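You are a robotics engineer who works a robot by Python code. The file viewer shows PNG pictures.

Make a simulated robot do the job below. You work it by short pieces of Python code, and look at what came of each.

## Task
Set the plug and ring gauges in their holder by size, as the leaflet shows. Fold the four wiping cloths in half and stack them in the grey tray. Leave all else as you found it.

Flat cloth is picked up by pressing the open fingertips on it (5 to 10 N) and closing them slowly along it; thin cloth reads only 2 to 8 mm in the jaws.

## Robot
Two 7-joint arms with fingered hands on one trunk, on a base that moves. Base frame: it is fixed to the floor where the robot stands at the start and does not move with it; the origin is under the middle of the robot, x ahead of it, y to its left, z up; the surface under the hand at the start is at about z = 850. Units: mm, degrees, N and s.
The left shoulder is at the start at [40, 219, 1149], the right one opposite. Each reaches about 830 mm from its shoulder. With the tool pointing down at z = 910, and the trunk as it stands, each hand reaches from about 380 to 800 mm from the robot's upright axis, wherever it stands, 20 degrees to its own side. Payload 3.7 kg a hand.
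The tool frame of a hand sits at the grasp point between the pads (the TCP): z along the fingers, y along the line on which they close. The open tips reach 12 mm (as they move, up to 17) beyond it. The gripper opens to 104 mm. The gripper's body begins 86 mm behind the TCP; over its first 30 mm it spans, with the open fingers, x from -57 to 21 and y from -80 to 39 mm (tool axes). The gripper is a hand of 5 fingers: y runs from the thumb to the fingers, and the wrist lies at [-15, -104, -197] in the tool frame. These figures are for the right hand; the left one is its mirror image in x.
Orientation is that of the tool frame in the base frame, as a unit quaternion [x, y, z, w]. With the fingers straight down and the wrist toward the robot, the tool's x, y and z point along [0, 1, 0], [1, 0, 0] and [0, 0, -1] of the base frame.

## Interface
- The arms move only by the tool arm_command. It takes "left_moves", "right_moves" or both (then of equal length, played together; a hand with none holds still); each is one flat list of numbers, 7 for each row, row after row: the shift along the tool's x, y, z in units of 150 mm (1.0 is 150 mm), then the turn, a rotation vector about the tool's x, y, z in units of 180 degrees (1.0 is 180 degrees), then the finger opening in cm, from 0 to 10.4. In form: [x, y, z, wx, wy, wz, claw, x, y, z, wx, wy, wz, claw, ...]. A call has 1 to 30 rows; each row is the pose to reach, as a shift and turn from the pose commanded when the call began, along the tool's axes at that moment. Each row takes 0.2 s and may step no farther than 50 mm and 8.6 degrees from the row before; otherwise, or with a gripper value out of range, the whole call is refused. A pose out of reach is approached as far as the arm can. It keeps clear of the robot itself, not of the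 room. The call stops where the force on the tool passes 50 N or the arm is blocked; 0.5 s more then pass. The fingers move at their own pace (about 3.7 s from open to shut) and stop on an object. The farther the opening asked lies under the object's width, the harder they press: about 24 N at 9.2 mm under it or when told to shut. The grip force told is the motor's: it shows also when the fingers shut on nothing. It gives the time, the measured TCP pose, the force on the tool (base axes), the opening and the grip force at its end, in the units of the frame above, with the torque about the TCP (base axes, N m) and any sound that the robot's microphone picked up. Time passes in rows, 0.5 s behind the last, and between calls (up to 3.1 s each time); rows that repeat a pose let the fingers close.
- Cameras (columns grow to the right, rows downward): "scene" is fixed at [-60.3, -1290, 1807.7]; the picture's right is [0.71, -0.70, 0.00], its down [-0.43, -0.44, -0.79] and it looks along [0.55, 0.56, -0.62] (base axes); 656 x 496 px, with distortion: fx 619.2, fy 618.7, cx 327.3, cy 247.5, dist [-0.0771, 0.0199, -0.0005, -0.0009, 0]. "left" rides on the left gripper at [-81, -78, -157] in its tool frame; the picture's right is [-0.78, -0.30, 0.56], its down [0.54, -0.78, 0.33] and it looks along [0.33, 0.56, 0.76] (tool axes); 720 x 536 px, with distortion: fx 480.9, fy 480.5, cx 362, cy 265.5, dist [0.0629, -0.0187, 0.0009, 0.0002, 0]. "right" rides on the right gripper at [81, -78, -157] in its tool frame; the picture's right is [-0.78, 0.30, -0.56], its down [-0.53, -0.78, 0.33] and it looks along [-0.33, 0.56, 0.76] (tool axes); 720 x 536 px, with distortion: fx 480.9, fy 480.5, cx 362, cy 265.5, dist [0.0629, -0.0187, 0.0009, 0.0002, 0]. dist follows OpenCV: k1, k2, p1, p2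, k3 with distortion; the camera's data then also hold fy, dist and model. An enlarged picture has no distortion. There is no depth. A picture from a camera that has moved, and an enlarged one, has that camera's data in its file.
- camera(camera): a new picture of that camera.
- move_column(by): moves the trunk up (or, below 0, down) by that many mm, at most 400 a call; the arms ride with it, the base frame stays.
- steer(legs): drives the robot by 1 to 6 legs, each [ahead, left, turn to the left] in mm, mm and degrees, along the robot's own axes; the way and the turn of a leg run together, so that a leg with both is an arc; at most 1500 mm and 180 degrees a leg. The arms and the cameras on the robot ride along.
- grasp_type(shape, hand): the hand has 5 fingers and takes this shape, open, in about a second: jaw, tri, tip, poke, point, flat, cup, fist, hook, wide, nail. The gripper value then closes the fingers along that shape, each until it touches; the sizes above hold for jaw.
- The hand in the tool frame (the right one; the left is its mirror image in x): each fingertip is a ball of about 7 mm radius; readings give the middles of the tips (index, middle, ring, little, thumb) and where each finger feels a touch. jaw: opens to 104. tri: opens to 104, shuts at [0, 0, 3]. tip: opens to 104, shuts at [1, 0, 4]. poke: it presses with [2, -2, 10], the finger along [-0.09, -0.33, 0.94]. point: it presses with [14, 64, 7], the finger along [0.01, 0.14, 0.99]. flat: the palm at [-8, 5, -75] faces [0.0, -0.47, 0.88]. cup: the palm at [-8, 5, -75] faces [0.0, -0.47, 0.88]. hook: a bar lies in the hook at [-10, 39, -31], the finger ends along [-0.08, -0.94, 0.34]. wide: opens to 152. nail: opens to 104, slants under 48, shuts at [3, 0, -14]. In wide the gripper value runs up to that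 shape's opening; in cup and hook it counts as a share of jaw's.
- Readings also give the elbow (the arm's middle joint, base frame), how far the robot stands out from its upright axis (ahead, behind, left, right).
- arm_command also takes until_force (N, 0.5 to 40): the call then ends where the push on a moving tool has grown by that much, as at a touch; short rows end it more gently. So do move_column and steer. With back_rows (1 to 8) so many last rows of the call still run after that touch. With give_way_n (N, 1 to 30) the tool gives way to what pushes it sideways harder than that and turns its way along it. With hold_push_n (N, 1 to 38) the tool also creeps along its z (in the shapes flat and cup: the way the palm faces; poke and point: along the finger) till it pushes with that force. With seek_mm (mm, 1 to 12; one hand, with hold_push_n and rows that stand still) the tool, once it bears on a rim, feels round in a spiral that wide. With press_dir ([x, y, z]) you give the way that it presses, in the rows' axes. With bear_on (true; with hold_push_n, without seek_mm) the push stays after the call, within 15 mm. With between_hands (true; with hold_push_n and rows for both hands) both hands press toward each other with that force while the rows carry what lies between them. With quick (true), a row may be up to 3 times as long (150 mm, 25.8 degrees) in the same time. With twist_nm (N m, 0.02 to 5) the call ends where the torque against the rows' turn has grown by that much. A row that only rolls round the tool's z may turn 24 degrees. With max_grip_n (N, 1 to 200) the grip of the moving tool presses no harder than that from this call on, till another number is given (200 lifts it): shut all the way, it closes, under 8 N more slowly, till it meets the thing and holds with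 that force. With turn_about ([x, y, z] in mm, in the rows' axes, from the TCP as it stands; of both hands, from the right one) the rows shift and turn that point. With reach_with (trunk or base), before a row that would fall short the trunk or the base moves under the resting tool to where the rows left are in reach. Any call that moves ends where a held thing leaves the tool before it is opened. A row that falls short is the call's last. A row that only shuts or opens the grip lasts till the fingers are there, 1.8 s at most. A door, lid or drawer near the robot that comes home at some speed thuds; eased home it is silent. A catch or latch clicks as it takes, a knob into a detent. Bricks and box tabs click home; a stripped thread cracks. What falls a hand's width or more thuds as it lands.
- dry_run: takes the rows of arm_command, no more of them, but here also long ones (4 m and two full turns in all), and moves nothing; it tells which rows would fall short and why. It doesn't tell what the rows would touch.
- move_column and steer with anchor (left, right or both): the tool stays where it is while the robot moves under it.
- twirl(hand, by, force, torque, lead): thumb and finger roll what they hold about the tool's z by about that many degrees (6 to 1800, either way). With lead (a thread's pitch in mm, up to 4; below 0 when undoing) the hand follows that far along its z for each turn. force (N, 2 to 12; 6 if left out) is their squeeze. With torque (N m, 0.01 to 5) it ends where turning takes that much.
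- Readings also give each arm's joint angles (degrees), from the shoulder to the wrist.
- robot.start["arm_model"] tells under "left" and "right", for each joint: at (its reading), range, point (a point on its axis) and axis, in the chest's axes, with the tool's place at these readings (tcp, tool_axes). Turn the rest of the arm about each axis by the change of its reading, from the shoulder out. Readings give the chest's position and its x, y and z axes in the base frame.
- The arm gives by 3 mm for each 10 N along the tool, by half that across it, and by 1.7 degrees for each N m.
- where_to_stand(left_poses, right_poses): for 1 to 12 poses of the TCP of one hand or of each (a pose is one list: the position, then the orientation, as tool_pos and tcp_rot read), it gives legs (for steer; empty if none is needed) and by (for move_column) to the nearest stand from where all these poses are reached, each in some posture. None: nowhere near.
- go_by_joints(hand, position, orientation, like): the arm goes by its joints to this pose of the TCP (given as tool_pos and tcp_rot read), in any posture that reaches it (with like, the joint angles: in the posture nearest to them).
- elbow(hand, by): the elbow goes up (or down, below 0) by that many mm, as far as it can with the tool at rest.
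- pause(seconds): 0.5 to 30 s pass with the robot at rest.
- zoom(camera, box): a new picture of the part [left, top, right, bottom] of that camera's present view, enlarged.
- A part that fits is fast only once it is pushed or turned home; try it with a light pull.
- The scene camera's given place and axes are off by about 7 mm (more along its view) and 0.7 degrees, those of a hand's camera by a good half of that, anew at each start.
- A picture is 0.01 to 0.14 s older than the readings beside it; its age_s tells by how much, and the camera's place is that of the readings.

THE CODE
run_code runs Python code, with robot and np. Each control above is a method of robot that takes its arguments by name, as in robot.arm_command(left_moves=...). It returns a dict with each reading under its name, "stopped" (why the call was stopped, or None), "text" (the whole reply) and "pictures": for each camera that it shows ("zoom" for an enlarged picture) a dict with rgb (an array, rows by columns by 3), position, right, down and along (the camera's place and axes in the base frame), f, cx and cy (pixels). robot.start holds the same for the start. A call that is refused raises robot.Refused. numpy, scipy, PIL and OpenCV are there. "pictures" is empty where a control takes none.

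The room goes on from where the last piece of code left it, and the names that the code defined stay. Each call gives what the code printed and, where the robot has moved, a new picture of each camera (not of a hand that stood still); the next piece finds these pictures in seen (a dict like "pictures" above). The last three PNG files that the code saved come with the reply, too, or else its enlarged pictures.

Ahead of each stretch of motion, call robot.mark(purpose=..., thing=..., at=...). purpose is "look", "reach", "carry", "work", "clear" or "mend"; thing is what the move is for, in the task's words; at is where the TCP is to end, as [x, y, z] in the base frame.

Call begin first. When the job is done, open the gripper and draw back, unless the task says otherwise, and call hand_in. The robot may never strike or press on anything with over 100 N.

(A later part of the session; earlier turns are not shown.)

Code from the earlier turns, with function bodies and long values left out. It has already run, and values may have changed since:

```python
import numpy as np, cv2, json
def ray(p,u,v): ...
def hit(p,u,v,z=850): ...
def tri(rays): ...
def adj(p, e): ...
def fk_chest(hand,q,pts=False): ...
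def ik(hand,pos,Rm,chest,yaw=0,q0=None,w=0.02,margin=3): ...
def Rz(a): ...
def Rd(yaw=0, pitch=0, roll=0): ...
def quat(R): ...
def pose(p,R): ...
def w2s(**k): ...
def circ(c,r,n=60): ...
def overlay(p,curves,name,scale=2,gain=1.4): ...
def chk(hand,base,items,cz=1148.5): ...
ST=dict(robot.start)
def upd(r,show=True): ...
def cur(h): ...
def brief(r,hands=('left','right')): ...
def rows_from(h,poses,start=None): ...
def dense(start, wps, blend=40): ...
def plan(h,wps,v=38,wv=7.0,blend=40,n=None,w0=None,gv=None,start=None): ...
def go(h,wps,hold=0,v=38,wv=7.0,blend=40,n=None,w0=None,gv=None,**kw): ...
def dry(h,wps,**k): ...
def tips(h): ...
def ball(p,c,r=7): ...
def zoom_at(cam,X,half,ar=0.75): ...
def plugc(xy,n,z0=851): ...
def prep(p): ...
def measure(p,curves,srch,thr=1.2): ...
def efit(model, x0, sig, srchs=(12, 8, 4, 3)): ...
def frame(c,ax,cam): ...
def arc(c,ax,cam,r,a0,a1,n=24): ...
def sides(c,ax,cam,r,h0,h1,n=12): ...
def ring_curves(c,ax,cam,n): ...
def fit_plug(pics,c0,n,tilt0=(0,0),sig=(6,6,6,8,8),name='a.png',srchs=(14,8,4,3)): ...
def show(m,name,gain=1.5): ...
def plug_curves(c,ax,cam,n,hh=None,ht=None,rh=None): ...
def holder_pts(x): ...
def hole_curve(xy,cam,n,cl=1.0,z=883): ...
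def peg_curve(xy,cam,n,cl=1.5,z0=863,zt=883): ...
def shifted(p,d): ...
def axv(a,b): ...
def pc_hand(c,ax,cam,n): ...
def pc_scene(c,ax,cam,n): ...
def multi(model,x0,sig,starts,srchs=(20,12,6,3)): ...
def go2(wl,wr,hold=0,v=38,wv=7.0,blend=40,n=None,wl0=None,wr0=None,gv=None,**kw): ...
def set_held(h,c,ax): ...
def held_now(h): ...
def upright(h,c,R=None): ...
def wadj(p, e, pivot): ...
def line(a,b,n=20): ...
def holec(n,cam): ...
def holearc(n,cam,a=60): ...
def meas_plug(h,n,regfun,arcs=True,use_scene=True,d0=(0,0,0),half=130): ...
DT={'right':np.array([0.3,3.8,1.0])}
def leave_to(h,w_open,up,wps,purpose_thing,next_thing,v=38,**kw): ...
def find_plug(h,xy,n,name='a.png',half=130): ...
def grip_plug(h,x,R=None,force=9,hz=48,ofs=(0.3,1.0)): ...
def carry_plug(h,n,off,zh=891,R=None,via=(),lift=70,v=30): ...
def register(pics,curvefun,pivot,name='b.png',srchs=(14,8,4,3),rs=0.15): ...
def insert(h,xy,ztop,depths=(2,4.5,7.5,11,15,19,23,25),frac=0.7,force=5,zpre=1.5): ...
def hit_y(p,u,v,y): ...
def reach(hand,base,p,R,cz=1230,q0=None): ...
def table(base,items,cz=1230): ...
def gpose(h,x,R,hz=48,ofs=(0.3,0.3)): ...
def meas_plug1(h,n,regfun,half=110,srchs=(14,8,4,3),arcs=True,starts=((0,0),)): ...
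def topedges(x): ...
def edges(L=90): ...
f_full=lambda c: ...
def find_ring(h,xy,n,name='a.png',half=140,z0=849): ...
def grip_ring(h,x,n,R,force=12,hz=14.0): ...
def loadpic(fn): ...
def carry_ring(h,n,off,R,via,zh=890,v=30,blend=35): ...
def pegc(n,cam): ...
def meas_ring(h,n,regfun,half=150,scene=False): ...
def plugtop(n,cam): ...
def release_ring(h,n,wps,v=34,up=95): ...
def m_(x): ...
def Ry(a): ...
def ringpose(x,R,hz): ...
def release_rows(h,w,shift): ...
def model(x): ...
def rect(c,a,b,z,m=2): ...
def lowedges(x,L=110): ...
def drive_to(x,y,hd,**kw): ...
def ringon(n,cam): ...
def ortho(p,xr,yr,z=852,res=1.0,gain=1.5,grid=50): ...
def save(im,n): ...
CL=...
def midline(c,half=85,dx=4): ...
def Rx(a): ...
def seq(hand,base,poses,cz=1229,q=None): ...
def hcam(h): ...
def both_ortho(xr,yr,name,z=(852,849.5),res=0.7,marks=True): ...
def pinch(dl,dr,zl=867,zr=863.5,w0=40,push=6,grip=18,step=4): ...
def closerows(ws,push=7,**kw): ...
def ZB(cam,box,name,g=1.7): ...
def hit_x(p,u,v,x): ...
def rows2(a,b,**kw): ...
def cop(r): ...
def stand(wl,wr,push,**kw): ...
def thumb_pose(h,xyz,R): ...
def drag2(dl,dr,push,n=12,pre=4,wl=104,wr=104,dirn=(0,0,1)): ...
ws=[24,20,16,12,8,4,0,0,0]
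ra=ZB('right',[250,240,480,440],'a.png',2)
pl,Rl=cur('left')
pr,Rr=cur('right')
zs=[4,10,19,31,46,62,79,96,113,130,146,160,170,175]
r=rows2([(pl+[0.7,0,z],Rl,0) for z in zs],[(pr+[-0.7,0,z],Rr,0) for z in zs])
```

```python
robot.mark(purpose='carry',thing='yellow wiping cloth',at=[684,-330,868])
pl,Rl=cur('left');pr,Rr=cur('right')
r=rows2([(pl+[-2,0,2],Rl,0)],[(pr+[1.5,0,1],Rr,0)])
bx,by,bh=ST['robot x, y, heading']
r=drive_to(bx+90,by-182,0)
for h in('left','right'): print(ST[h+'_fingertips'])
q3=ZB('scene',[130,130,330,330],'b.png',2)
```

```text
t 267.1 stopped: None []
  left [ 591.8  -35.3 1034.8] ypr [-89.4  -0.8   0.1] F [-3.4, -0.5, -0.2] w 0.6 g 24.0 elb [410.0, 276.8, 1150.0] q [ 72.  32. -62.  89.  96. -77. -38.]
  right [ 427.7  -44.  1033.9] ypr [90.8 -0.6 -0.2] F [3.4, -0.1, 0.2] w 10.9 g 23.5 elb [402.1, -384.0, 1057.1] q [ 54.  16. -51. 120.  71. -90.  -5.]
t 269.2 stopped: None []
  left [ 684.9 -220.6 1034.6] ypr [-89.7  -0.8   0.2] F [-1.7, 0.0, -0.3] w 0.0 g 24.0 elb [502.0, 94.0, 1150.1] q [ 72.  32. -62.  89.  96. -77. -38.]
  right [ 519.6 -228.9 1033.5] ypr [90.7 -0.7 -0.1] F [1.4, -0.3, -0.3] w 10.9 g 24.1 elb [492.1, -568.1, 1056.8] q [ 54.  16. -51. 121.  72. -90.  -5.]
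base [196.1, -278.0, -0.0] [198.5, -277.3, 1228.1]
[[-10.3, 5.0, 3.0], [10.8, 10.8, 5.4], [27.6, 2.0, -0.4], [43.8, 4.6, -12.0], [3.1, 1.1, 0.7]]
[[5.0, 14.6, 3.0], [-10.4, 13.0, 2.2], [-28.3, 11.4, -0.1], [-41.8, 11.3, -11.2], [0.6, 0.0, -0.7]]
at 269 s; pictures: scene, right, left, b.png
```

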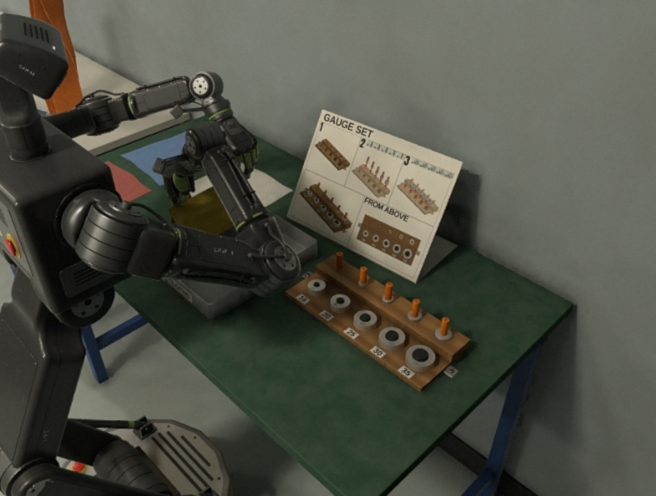

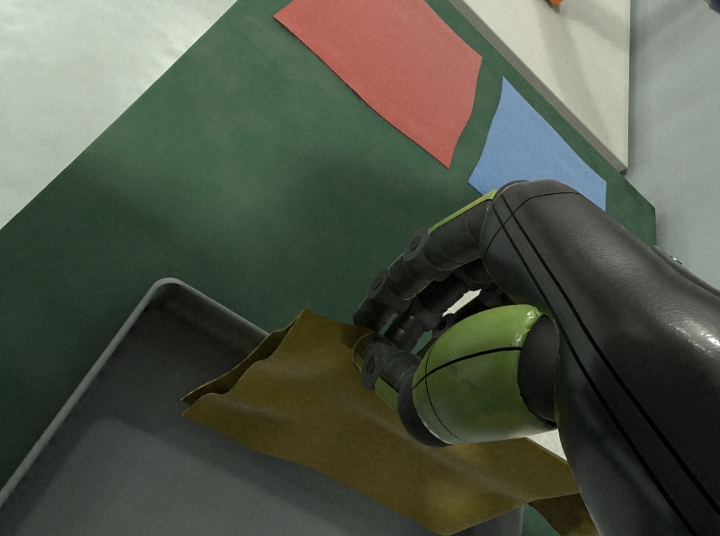

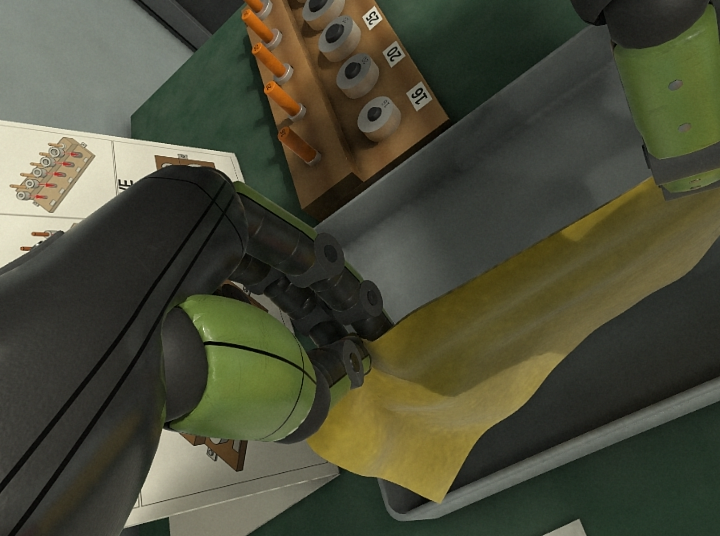

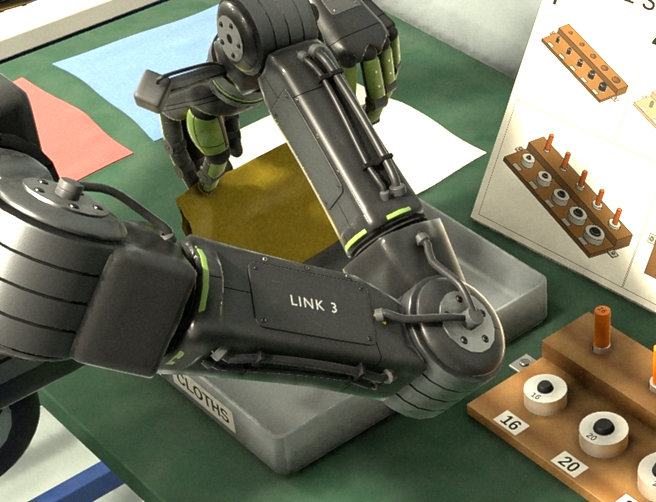

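```python
lc=hcam('left');rc=hcam('right')
for z in(915,925,935): print(z,'L far corner',hit(lc,441,502,z),'L mid edge',hit(lc,530,398,z),'R near corners',hit(rc,183,415,z),hit(rc,180,400,z),'R mid',hit(rc,315,468,z),'R far',hit(rc,445,535,z))
print('far fold end',[hit(lc,308,444,z) for z in(1020,1030,1040)],'near fold end',[hit(rc,305,309,z) for z in(1035,1045)])
print('tray rim in left cam',hit(lc,400,520,901),hit(lc,720,402,901),hit(lc,380,490,901),'right cam',hit(rc,165,279,898),hit(rc,268,333,898),hit(rc,0,492,898))
la=ZB('left',[280,250,660,535],'a.png',1.8);ra=ZB('right',[160,250,560,535],'b.png',2.2)
```

```text
915 L far corner [ 724.1 -177.6  915. ] L mid edge [ 653.7 -205.6  915. ] R near corners [ 485.8 -249.8  915. ] [ 480.5 -243.9  915. ] R mid [ 569.7 -243.2  915. ] R far [ 676.1 -242.   915. ]
925 L far corner [ 719.4 -176.2  925. ] L mid edge [ 651.7 -203.2  925. ] R near corners [ 483.9 -251.9  925. ] [ 478.8 -246.2  925. ] R mid [ 564.7 -245.6  925. ] R far [ 667.2 -244.4  925. ]
935 L far corner [ 714.8 -174.8  935. ] L mid edge [ 649.6 -200.7  935. ] R near corners [ 482. -254.  935.] [ 477.1 -248.5  935. ] R mid [ 559.7 -247.9  935. ] R far [ 658.3 -246.8  935. ]
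far fold end [array([ 724.2, -202.7, 1020. ]), array([ 716.6, -198.9, 1030. ]), array([ 709. , -195.1, 1040. ])] near fold end [array([ 483.4, -223.2, 1035. ]), array([ 480.1, -228.6, 1045. ])]
tray rim in left cam [ 760.1 -179.8  901. ] [ 580.3 -172.2  901. ] [ 767.5 -199.4  901. ] right cam [ 439.6 -182.7  898. ] [ 511.8 -178.6  898. ] [ 435.  -307.1  898. ]
at 272 s; pictures: a.png, b.png
```

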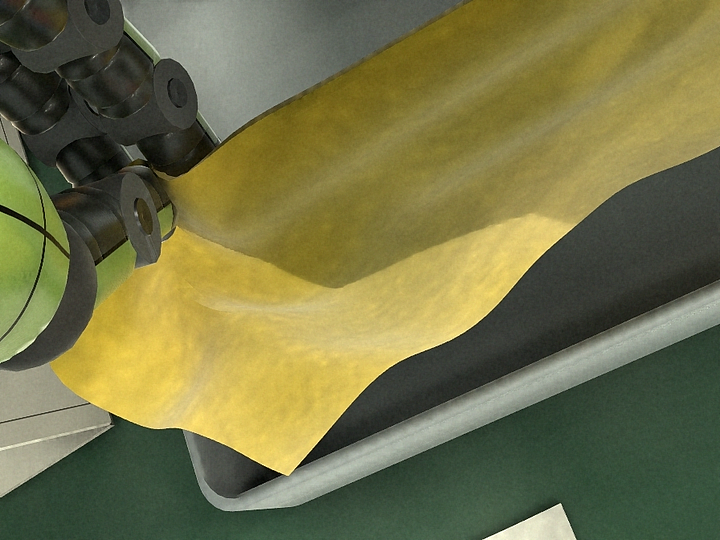

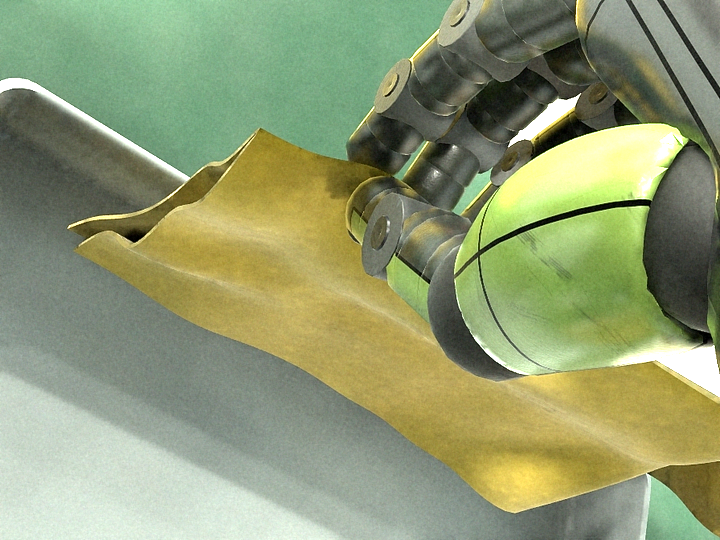

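```python
both_ortho((400,800),(-450,-130),'a.png',z=(900,897.5),res=0.6)
```

```text
left tcp in its camera world [ 682.2 -220.6 1033.4]
right tcp in its camera world [ 519.3 -225.1 1032.5]
at 272 s; pictures: a.png
```

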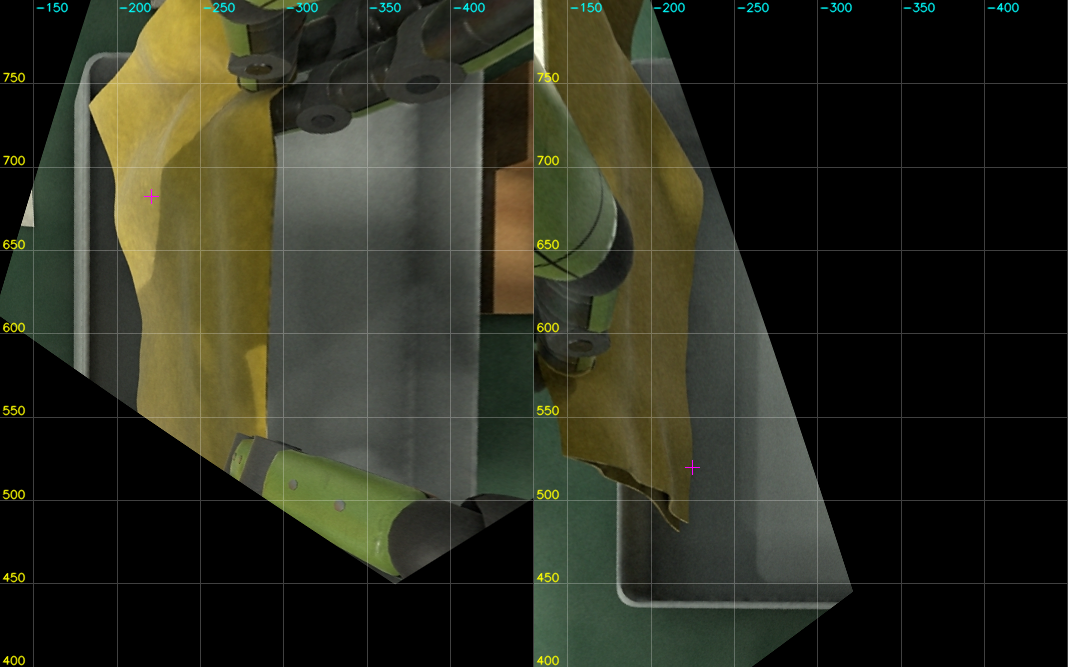

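```python
def lay_path(h,x,y0,R,zend,dend=142,start=None,first=()):
    pts=list(first)+[(0,985),(50,966+(zend-872)*.3),(95,940+(zend-872)*.6),(dend-14,905+(zend-872)),(dend,zend)]
    return [([x,y0-d,z],R,0) for d,z in pts]
pl,Rl=cur('left');pr,Rr=cur('right')
RL=Rd(-90,0.5);RR=Rd(90,0.5)
first=[(-45,1028),(-50,998)]
wl=lay_path('left',pl[0]-0.5,-179,RL,873,first=first);wr=lay_path('right',pr[0]+0.5,-191,RR,872,first=first)
dry('left',wl,v=17,blend=25);dry('right',wr,v=17,blend=25)
r=go2(wl,wr,v=16,blend=25)
both_ortho((400,800),(-450,-130),'a.png',z=(857,855),res=0.6)
q3=ZB('scene',[130,170,330,330],'b.png',2)
```

```text
23 every row is in reach
left fingertips at the last pose, as now bent (base frame): [[674.0, -324.0, 871.0], [695.0, -331.0, 869.0], [711.0, -322.0, 874.0], [727.0, -324.0, 886.0], [687.0, -321.0, 874.0]]
23 every row is in reach
right fingertips at the last pose, as now bent (base frame): [[515.0, -317.0, 870.0], [531.0, -319.0, 870.0], [548.0, -321.0, 873.0], [561.0, -320.0, 885.0], [519.0, -332.0, 874.0]]
t 278.1 stopped: None []
  left [ 683.9 -319.4  873.9] ypr [-90.   -0.6   0.2] F [-1.0, -0.4, 0.6] w 0.0 g 23.7 elb [505.0, 9.9, 1077.1] q [ 60.  16. -71.  74.  84. -62. -43.]
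  right [ 520.2 -332.9  874. ] ypr [90.  -0.6 -0.3] F [1.1, -1.2, 4.8] w 8.7 g 23.9 elb [382.0, -686.0, 1021.1] q [ 33.  40. -54. 120.  68. -69. -30.]
left tcp in its camera world [ 681.2 -319.4  872.7]
right tcp in its camera world [ 519.9 -329.1  873. ]
at 278 s; pictures: scene, right, left, a.png, b.png
```

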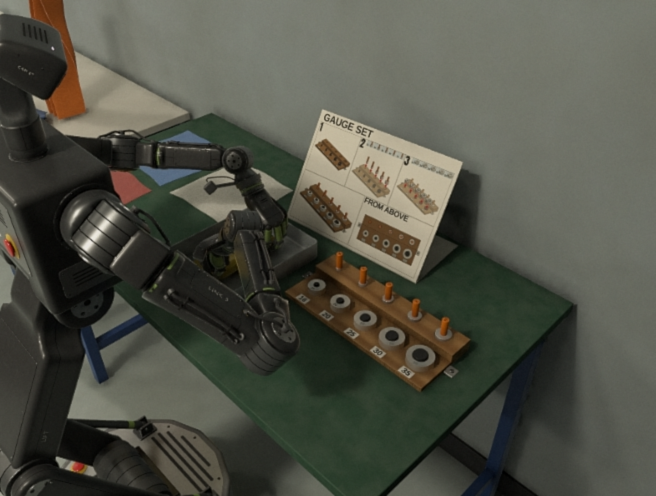

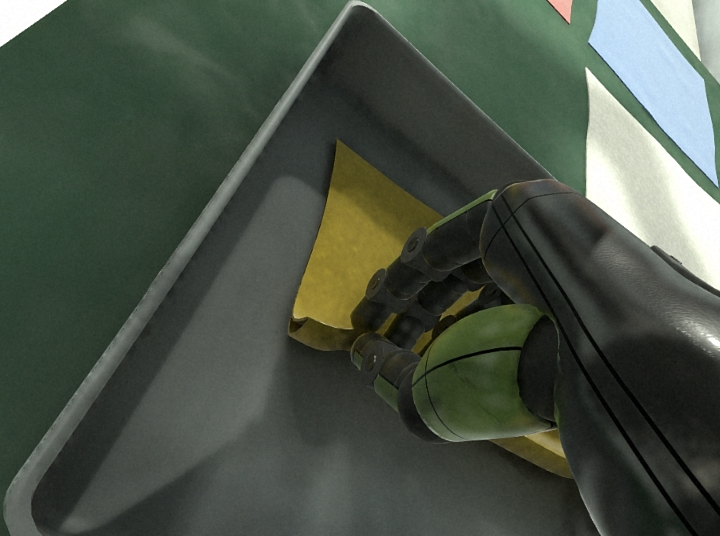

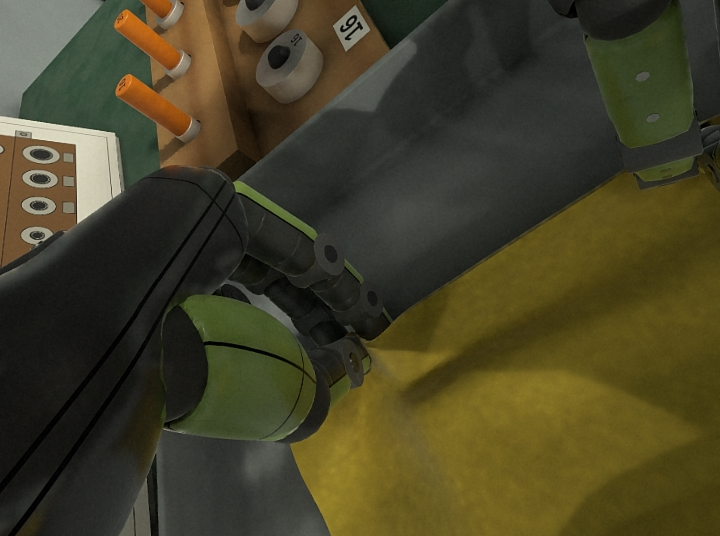

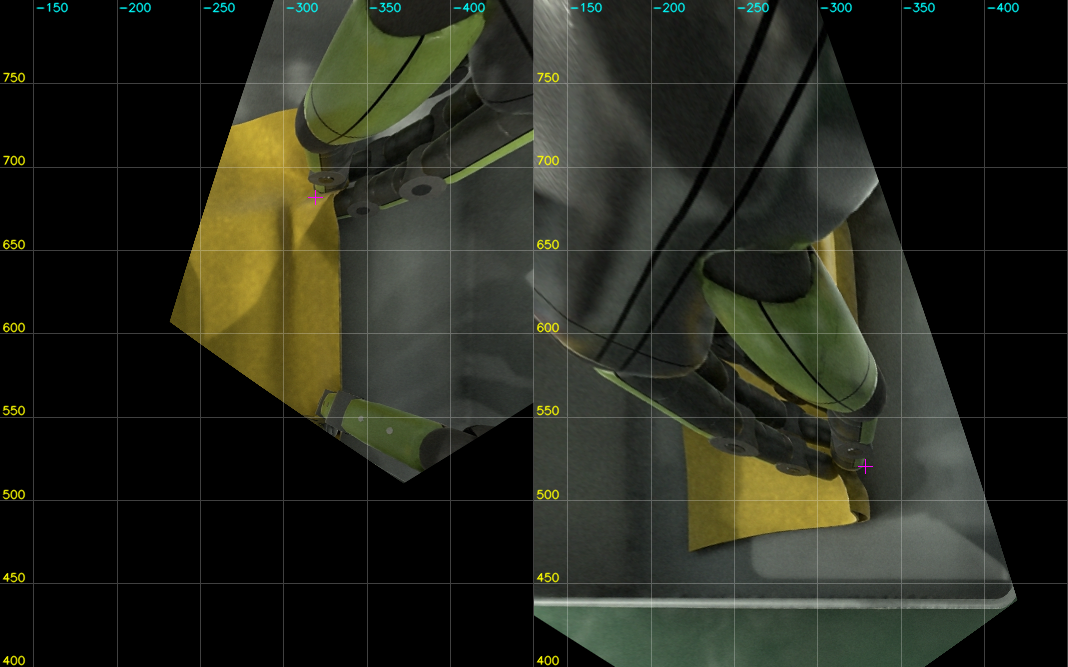

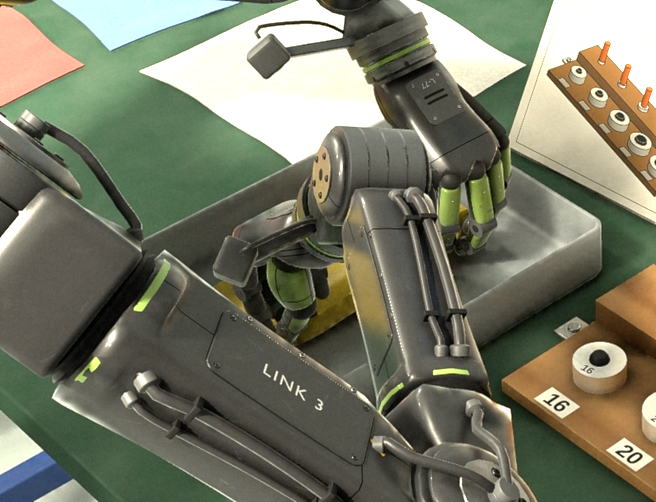

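```python
import inspect
print(tips('left').round(0));print(tips('right').round(0))
print(ST['text'])
for h in ('left','right'):
    p=robot.camera(camera=h)['pictures'][h]; save(np.clip(p['rgb']*1.3,0,255).astype(np.uint8),h+'.png')
both_ortho((420,790),(-450,-150),'o.png')
```

```text
[[ 674. -324.  871.]
 [ 695. -330.  869.]
 [ 711. -321.  874.]
 [ 728. -324.  886.]
 [ 687. -321.  873.]]
[[ 514. -318.  870.]
 [ 531. -320.  872.]
 [ 549. -323.  873.]
 [ 562. -322.  886.]
 [ 519. -332.  875.]]
time: 278.1
left_tool_pos: [683.9, -319.4, 873.9]
left_tcp_rot: [1.0, 0.0, 0.002, 0.005]
left_ft_force: [-1.0, -0.4, 0.6]
left_moment: [-0.06, 0.01, 0.01]
left_width: 0.0
left_grasp_force: 23.7
left_shape: jaw
left_fingertips: [[-9.6, 4.2, 3.0], [10.8, 10.8, 5.4], [27.6, 2.0, -0.4], [43.8, 4.6, -12.0], [3.1, 1.1, 0.7]]
left_joint angles: [59.6, 15.7, -70.6, 73.9, 83.8, -61.6, -43.4]
left_elbow: [505.0, 9.9, 1077.1]
right_tool_pos: [520.2, -332.9, 874.0]
right_tcp_rot: [0.0, 1.0, 0.005, 0.003]
right_ft_force: [1.1, -1.2, 4.8]
right_moment: [0.11, -0.01, 0.0]
right_width: 8.7
right_grasp_force: 23.9
right_shape: jaw
right_fingertips: [[6.3, 14.5, 4.2], [-10.4, 13.0, 2.2], [-28.7, 9.4, 1.1], [-41.4, 11.2, -11.9], [1.4, 1.2, -0.8]]
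right_joint angles: [32.8, 39.7, -54.4, 119.8, 68.1, -69.1, -29.7]
right_elbow: [382.0, -686.0, 1021.1]
left joints allow a turn about the tool's z of: [60.0, -180.0]
right joints allow a turn about the tool's z of: [130.0, -190.0]
trunk travel left (down, up): [-466.0, 6.0]
robot x, y, heading: [196.0, -277.9, -0.0]
stands out: [550.0, 290.0, 360.0, 480.0]
chest position: [196.8, -277.6, 1227.8]
chest axes: [[1.0, 0.0005, -0.002], [-0.0005, 1.0, 0.0008], [0.002, -0.0008, 1.0]]
left tcp in its camera world [ 681.2 -319.4  872.7]
right tcp in its camera world [ 519.9 -329.1  873. ]
at 279 s; pictures: left.png, right.png, o.png
```

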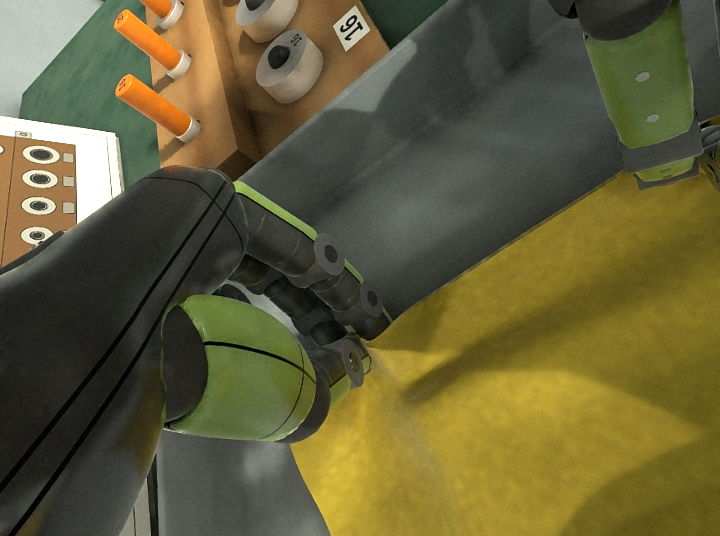

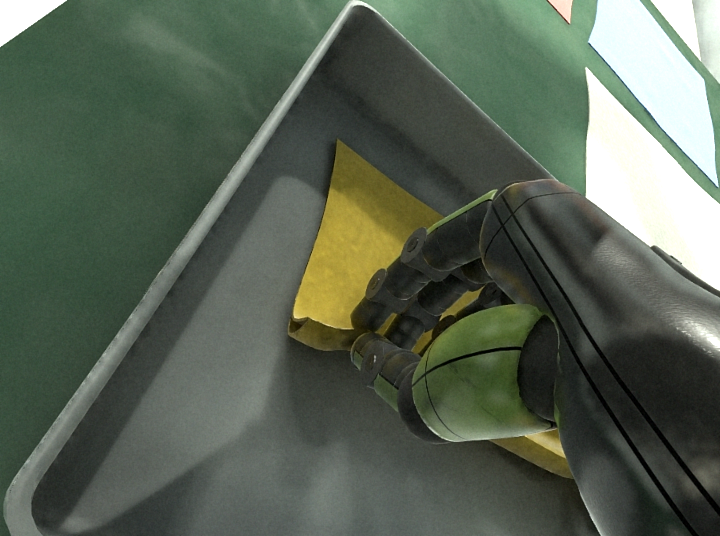

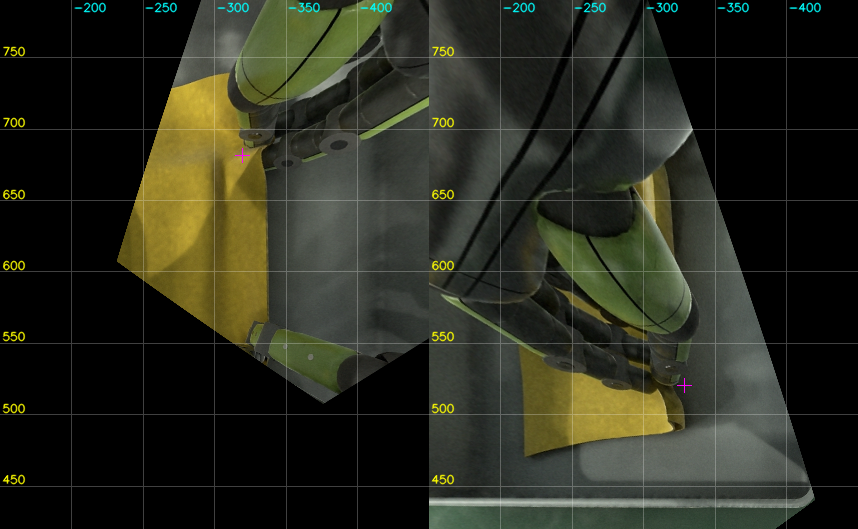

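```python
robot.mark(purpose='clear',thing='yellow wiping cloth',at=[684,-346,965])
pl,Rl=cur('left');pr,Rr=cur('right')
prof=[(0,0.5,12),(1,1,22),(4,1,28),(10,1,30),(17,1,30),(24,1.5,30),(28,6,32),(30,20,38),(30,45,46),(30,72,54),(30,90,60)]
a=[(pl+np.array([0,-d,z]),Rl,w) for d,z,w in prof];b=[(pr+np.array([0,-d*0.9,z]),Rr,w) for d,z,w in prof]
r=rows2(a,b)
both_ortho((420,790),(-450,-150),'o.png',z=(856,853.5))
```

```text
t 284.4 stopped: None []
  left [ 685.1 -350.4  963.7] ypr [-90.   -0.7   0.1] F [0.2, -0.3, -0.2] w 58.8 g 0.0 elb [527.0, -8.2, 1115.1] q [ 67.  12. -67.  77.  84. -69. -34.]
  right [ 520.  -359.   962.6] ypr [89.9 -0.6 -0.1] F [0.2, -0.6, -0.2] w 58.5 g 0.1 elb [400.9, -707.1, 1059.0] q [ 41.  44. -48. 128.  80. -77. -23.]
left tcp in its camera world [ 682.4 -350.4  962.5]
right tcp in its camera world [ 519.7 -355.2  961.6]
at 284 s; pictures: scene, right, left, o.png
```

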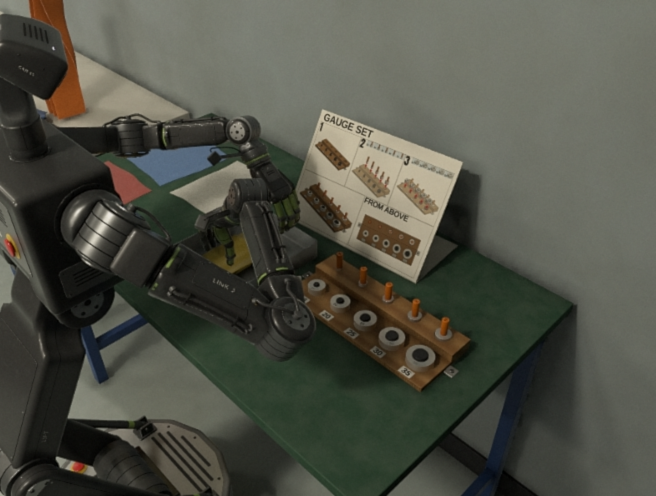

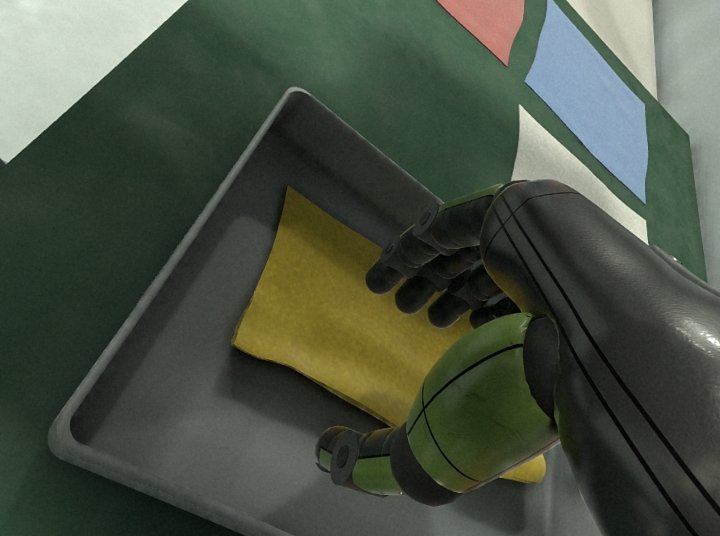

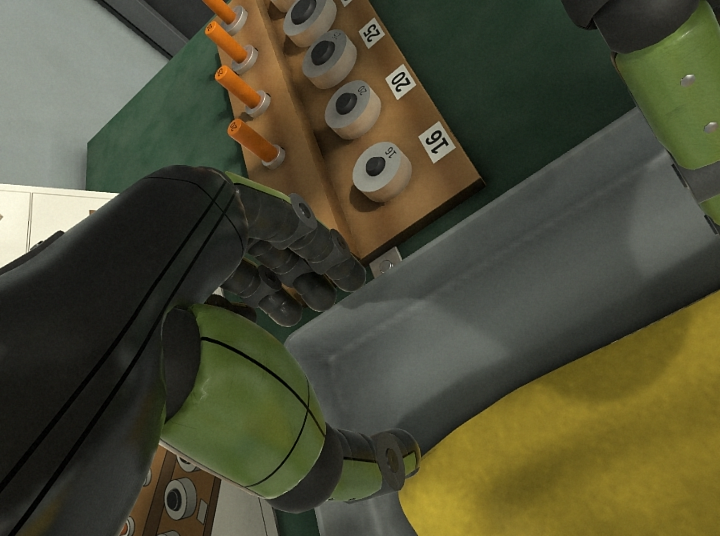

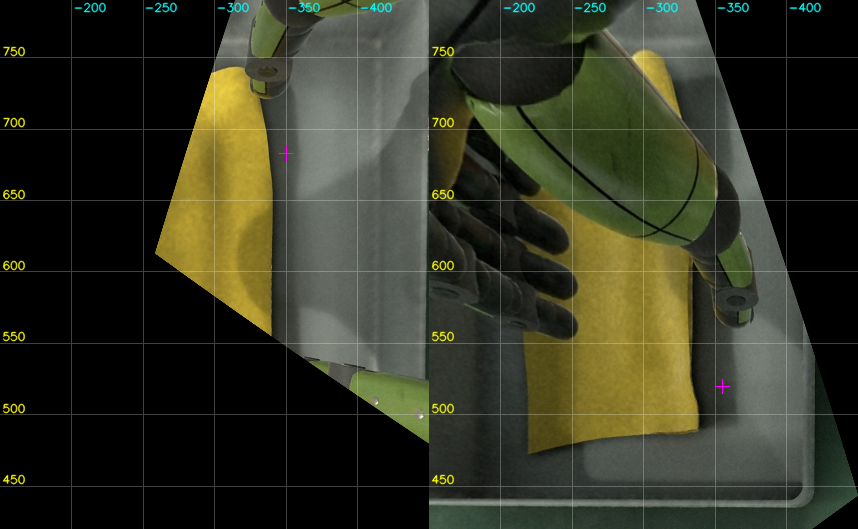

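```python
z1=ZB('right',[200,160,560,500],'a.png',1.6)
z2=ZB('scene',[170,200,330,320],'b.png',2.0)
z3=ZB('left',[380,260,720,536],'c.png',1.4)
```

```text
at 284 s; pictures: a.png, b.png, c.png
```

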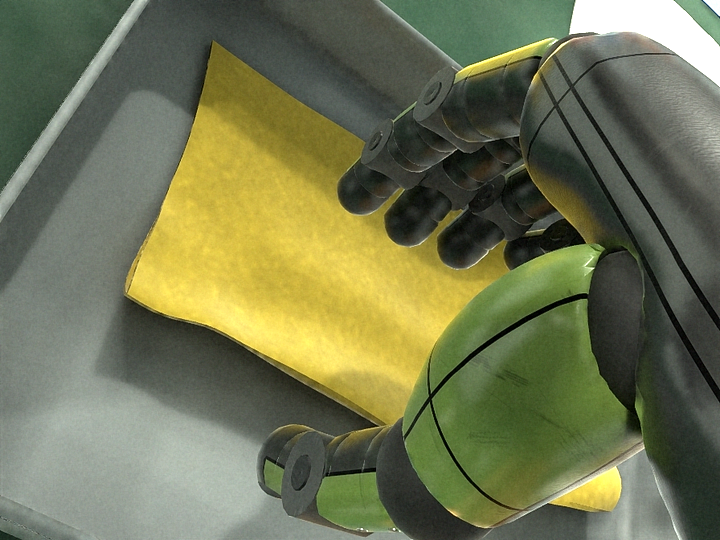

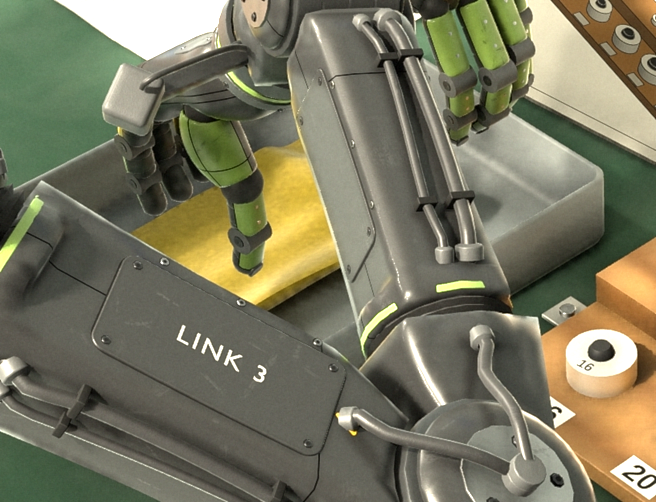

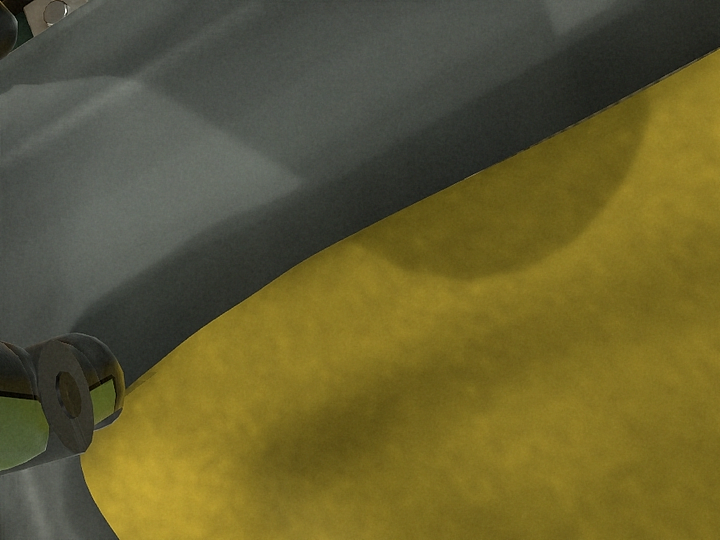

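```python
f,n,a=midline(CL['white']);print(f,n,a)
PL=np.array([f[0],f[1]+7]);PR=np.array([n[0],n[1]-2.5])
RL=Rd(-90+a,0.8);RR=Rd(90+a,0.8)
for base,cz in [((245,-100,0),1229),((245,-130,0),1229),((245,-100,-8),1229),((245,-140,-8),1229),((245,-60,-12),1229),((245,-100,-12),1229),((245,-100,-12),1180),((245,-120,-5),1180)]:
    print(base,cz)
    seq('left',base,[('hov',[*PL,900],RL),('low',[*PL,866],RL),('up',[*PL,1034],RL)],cz)
    seq('right',base,[('hov',[*PR,900],RR),('low',[*PR,866],RR),('up',[*PR,1034],RR)],cz)
print([ (j['range']) for j in robot.start['arm_model']['left']['joints']] if 'joints' in robot.start['arm_model']['left'] else robot.start['arm_model']['left'].keys())
```

```text
[883.2 -26.3] [713.3 -30. ] 1.2527895265021143
(245, -100, 0) 1229
   left hov err 8.5 [ 75.  -0. -58.   8.  94. -75. -90.] [ 597.  105. 1160.]
   left low err 14.1 [ 72.  -0. -58.   8.  95. -72. -93.] [ 593.  104. 1144.]
   left up err 0.0 [ 86.   3. -58.  16.  95. -87. -78.] [ 605.  124. 1217.]
   right hov err 0.0 [ 53.  11. -58.  79.  73. -72. -40.] [ 545. -362. 1049.]
   right low err 0.0 [ 50.  11. -59.  76.  72. -69. -43.] [ 537. -358. 1038.]
   right up err 0.0 [ 65.  11. -53.  85.  79. -83. -29.] [ 578. -360. 1110.]
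(245, -130, 0) 1229
   left hov err 7.9 [ 75.   3. -57.   8.  95. -77. -93.] [ 598.   90. 1160.]
   left low err 13.5 [ 72.   3. -58.   8.  95. -74. -95.] [ 593.   89. 1144.]
   left up err 0.0 [ 85.   7. -58.  18.  96. -88. -79.] [ 604.  114. 1215.]
   right hov err 0.0 [ 54.   7. -59.  75.  71. -71. -38.] [ 550. -367. 1052.]
   right low err 0.0 [ 51.   6. -60.  72.  70. -68. -42.] [ 542. -363. 1041.]
   right up err 0.0 [ 66.   6. -55.  81.  77. -82. -28.] [ 582. -365. 1114.]
(245, -100, -8) 1229
   left hov err 0.0 [ 68.  20. -57.  35.  95. -75. -76.] [ 614.  164. 1125.]
   left low err 0.0 [ 67.  16. -57.  27.  95. -73. -83.] [ 613.  146. 1117.]
   left up err 0.0 [ 78.  24. -57.  45.  96. -85. -64.] [ 624.  185. 1180.]
   right hov err 0.0 [ 55.   1. -61.  69.  74. -73. -46.] [ 523. -344. 1059.]
   right low err 0.0 [ 53.   0. -62.  66.  73. -70. -49.] [ 516. -339. 1047.]
   right up err 0.0 [ 68.   0. -55.  75.  79. -83. -35.] [ 554. -346. 1120.]
(245, -140, -8) 1229
   left hov err 0.0 [ 67.  24. -56.  35.  96. -77. -80.] [ 610.  145. 1125.]
   left low err 0.0 [ 66.  20. -56.  27.  96. -75. -86.] [ 610.  127. 1117.]
   left up err 0.0 [ 78.  28. -56.  45.  97. -87. -67.] [ 618.  167. 1179.]
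   right hov err 0.0 [ 57.  -5. -62.  64.  72. -71. -45.] [ 528. -350. 1065.]
   right low err 0.0 [ 54.  -6. -63.  60.  72. -68. -49.] [ 521. -345. 1054.]
   right up err 0.0 [ 69.  -6. -56.  70.  77. -82. -34.] [ 557. -352. 1126.]
(245, -60, -12) 1229
   left hov err 0.0 [ 66.  24. -58.  43.  94. -72. -69.] [ 625.  200. 1117.]
   left low err 0.0 [ 64.  21. -58.  37.  94. -70. -74.] [ 623.  187. 1106.]
   left up err 0.0 [ 77.  27. -57.  52.  95. -82. -57.] [ 638.  216. 1173.]
   right hov err 0.0 [ 56.   1. -60.  69.  76. -75. -50.] [ 506. -325. 1060.]
   right low err 0.0 [ 53.   0. -61.  65.  75. -72. -54.] [ 499. -319. 1048.]
   right up err 0.0 [ 68.   1. -55.  75.  82. -85. -39.] [ 536. -329. 1120.]
(245, -100, -12) 1229
   left hov err 0.0 [ 65.  28. -57.  45.  95. -74. -72.] [ 620.  185. 1116.]
   left low err 0.0 [ 63.  26. -56.  39.  96. -72. -77.] [ 618.  172. 1105.]
   left up err 0.0 [ 76.  32. -56.  53.  96. -84. -60.] [ 631.  201. 1171.]
   right hov err 0.0 [ 57.  -5. -62.  64.  74. -73. -49.] [ 513. -333. 1065.]
   right low err 0.0 [ 54.  -5. -62.  60.  73. -70. -53.] [ 506. -328. 1054.]
   right up err 0.0 [ 68.  -5. -56.  70.  79. -84. -38.] [ 541. -338. 1126.]
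(245, -100, -12) 1180
   left hov err 0.0 [ 68.  30. -56.  50.  96. -77. -66.] [ 623.  196. 1085.]
   left low err 0.0 [ 66.  29. -57.  47.  95. -75. -70.] [ 621.  189. 1072.]
   left up err 0.0 [ 81.  31. -55.  52.  97. -88. -57.] [ 636.  197. 1147.]
   right hov err 0.0 [ 61.  -4. -60.  68.  76. -77. -44.] [ 523. -338. 1036.]
   right low err 0.0 [ 58.  -4. -61.  65.  75. -74. -47.] [ 516. -336. 1022.]
   right up err 0.0 [ 74.  -6. -54.  70.  82. -87. -35.] [ 550. -334. 1105.]
(245, -120, -5) 1180
   left hov err 0.0 [ 73.  18. -58.  34.  95. -80. -76.] [ 610.  152. 1102.]
   left low err 0.0 [ 71.  16. -58.  28.  95. -78. -80.] [ 609.  140. 1091.]
   left up err 0.0 [ 85.  19. -57.  37.  96. -90. -66.] [ 618.  158. 1166.]
   right hov err 0.0 [ 59.   2. -59.  74.  74. -76. -38.] [ 546. -358. 1028.]
   right low err 0.0 [ 57.   2. -60.  72.  73. -73. -41.] [ 538. -356. 1015.]
   right up err 0.0 [ 73.   0. -53.  76.  81. -86. -29.] [ 575. -350. 1098.]
dict_keys(['at', 'range', 'point', 'axis', 'slides', 'tcp', 'tool_axes'])
at 284 s; pictures: none, as the robot has not moved
```

```python
robot.mark(purpose='reach',thing='white wiping cloth',at=[float(PL[0]),float(PL[1]),897])
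r=drive_to(243,-105,-10)
pl,_=cur('left');pr,_=cur('right')
wl=[([790,-90,955],RL,60),([*PL,897],RL,60)];wr=[([625,-100,955],RR,60),([*PR,897],RR,60)]
dry('left',wl);dry('right',wr)
```

```text
t 286.4 stopped: None []
  left [ 712.7 -256.5  963.1] ypr [-99.6  -0.6  -0.1] F [-0.2, 0.2, 0.3] w 58.8 g 0.1 elb [614.2, 106.0, 1114.9] q [ 67.  12. -67.  77.  84. -69. -34.]
  right [ 549.  -237.8  962.9] ypr [80.2 -0.5 -0.1] F [0.4, -0.5, 0.1] w 58.8 g 0.1 elb [372.9, -561.9, 1058.9] q [ 41.  44. -48. 128.  80. -77. -23.]
base [243.1, -102.3, -9.6] [244.7, -103.7, 1227.9]
11 every row is in reach
left fingertips at the last pose, as now bent (base frame): [[877.0, -57.0, 894.0], [894.0, -57.0, 894.0], [911.0, -56.0, 898.0], [926.0, -58.0, 910.0], [881.0, 18.0, 894.0]]
10 right hand would fall short: row 7, 8, 9, 10 (row 7: the arm would meet the other arm; short by 27.0 mm and 0.0 degrees; the last pose is in reach with the trunk moved by -300.0 mm; with reach_with the robot looks for a place from which the rows are in reach)
right fingertips at the last pose, as now bent (base frame): [[706.0, 4.0, 894.0], [724.0, 4.0, 894.0], [740.0, 5.0, 898.0], [754.0, 7.0, 910.0], [713.0, -71.0, 894.0]]
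at 286 s; pictures: scene, right, left
```

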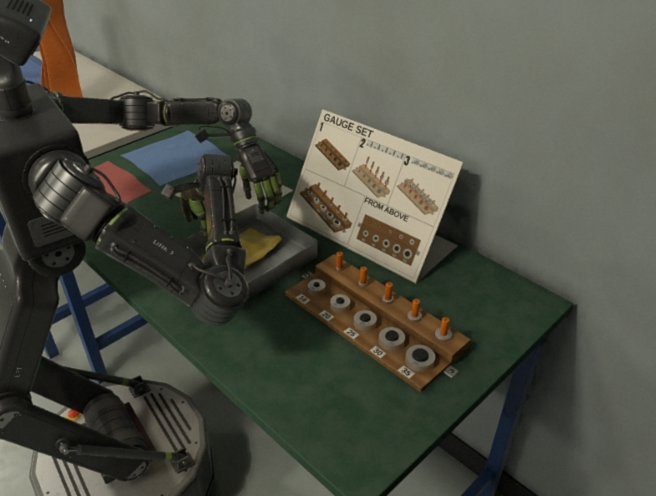

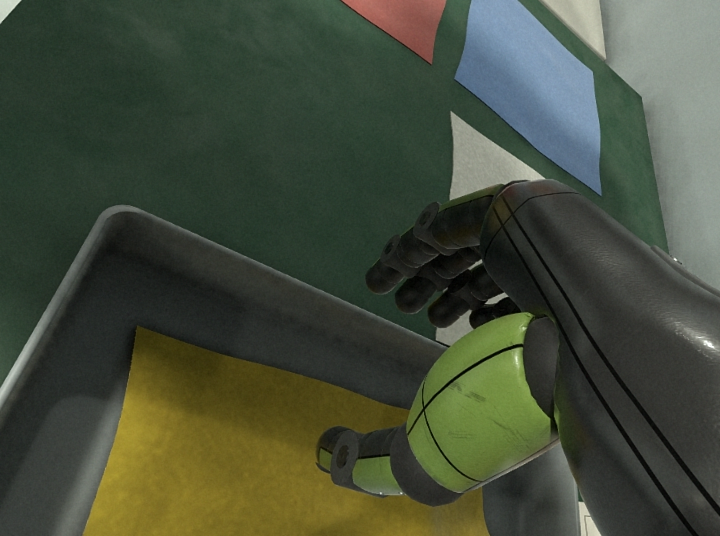

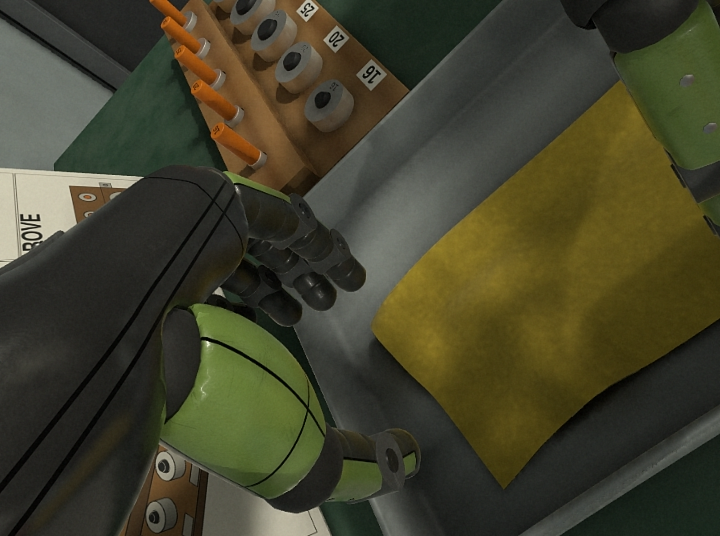

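```python
both_ortho((420,790),(-450,-150),'o.png',z=(858,855.5))
z2=ZB('scene',[215,200,325,285],'b.png',2.0)
z3=ZB('left',[340,60,720,520],'c.png',1.6)
```

```text
left tcp in its camera world [ 710.  -256.1  961.9]
right tcp in its camera world [ 549.4 -234.   961.9]
at 286 s; pictures: o.png, b.png, c.png
```

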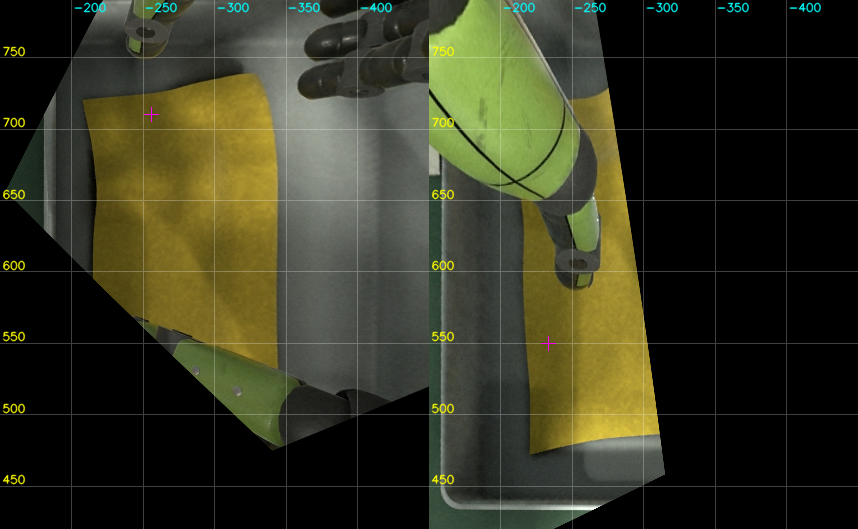

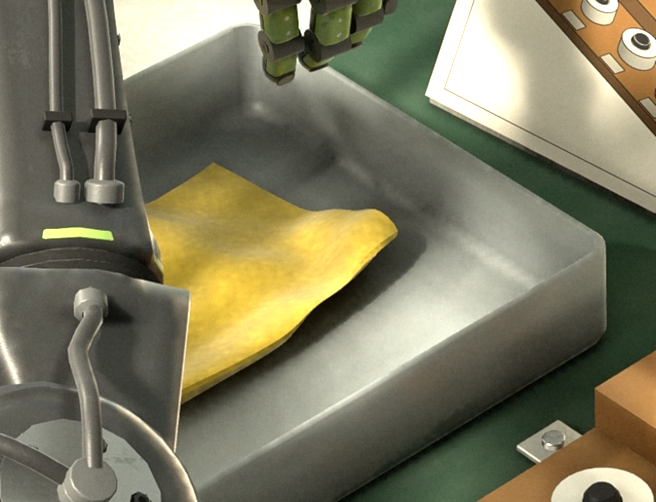

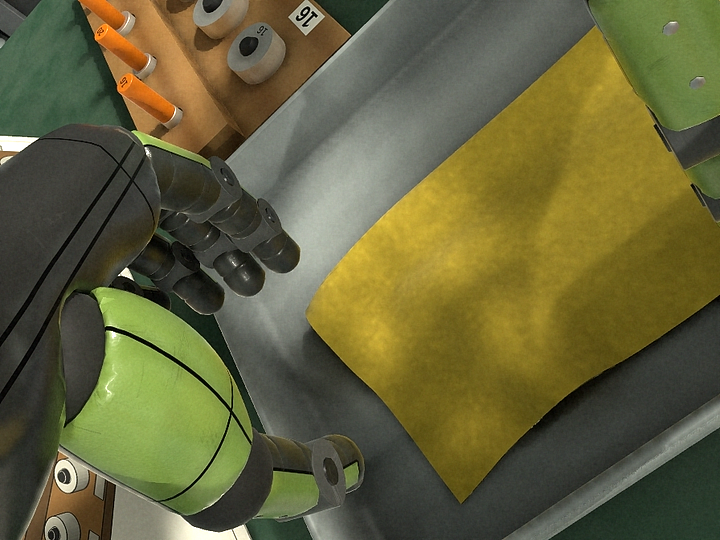

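```python
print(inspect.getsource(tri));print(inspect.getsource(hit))
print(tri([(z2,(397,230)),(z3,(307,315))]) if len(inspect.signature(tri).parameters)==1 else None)
```

```text
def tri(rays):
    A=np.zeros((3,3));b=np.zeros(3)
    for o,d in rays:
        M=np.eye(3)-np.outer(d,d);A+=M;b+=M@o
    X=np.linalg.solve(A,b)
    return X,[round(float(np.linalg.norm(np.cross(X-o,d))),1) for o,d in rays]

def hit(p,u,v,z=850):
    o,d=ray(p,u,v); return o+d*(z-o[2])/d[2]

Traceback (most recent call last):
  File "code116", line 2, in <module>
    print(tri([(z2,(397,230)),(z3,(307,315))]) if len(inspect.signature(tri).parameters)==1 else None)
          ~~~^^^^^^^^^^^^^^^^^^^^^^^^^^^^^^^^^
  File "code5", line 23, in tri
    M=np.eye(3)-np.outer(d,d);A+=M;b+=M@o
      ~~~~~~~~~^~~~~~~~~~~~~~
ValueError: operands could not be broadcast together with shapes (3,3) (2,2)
at 286 s; pictures: none, as the robot has not moved
```

```python
print('fold far',tri([ray(z2,397,230),ray(z3,307,315)]))
print('free far',tri([ray(z2,214,163),ray(z3,462,502)]))
for u,v in [(300,325),(250,362),(200,392)]:
    print([hit(z2,u,v,z).round(0) for z in (856,866,876)])
print(tips('left').round(0));print(tips('right').round(0))
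```

```text
fold far (array([ 733.3, -320.5,  868.3]), [0.5, 0.5])
free far (array([ 721.1, -208.4,  852.6]), [0.0, 0.0])
[array([ 670., -329.,  856.]), array([ 662., -339.,  866.]), array([ 654., -349.,  876.])]
[array([ 639., -333.,  856.]), array([ 632., -343.,  866.]), array([ 624., -353.,  876.])]
[array([ 612., -334.,  856.]), array([ 605., -344.,  866.]), array([ 598., -354.,  876.])]
[[ 701. -292.  959.]
 [ 717. -295.  960.]
 [ 734. -298.  964.]
 [ 749. -302.  976.]
 [ 719. -220.  959.]]
[[ 550. -200.  959.]
 [ 567. -204.  959.]
 [ 584. -206.  963.]
 [ 598. -206.  976.]
 [ 542. -274.  960.]]
at 286 s; pictures: none, as the robot has not moved
```

```python
r=go2(wl,wr,v=38,blend=60)
both_ortho((630,960),(-190,140),'o.png')
```

```text
t 289.8 stopped: None []
  left [882.2 -19.4 897.5] ypr [-88.6  -0.8   0.2] F [0.0, 0.2, 0.2] w 58.8 g 0.1 elb [608.8, 169.8, 1121.0] q [ 67.  24. -57.  39.  95. -75. -75.]
  right [712.8 -32.8 897.6] ypr [91.5 -0.8 -0.2] F [0.2, -0.4, 0.0] w 58.8 g 0.1 elb [515.8, -344.0, 1067.1] q [ 58.  -2. -63.  66.  76. -71. -47.]
left tcp in its camera world [879.5 -19.5 896.3]
right tcp in its camera world [712.4 -29.  896.7]
at 290 s; pictures: scene, right, left, o.png
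```

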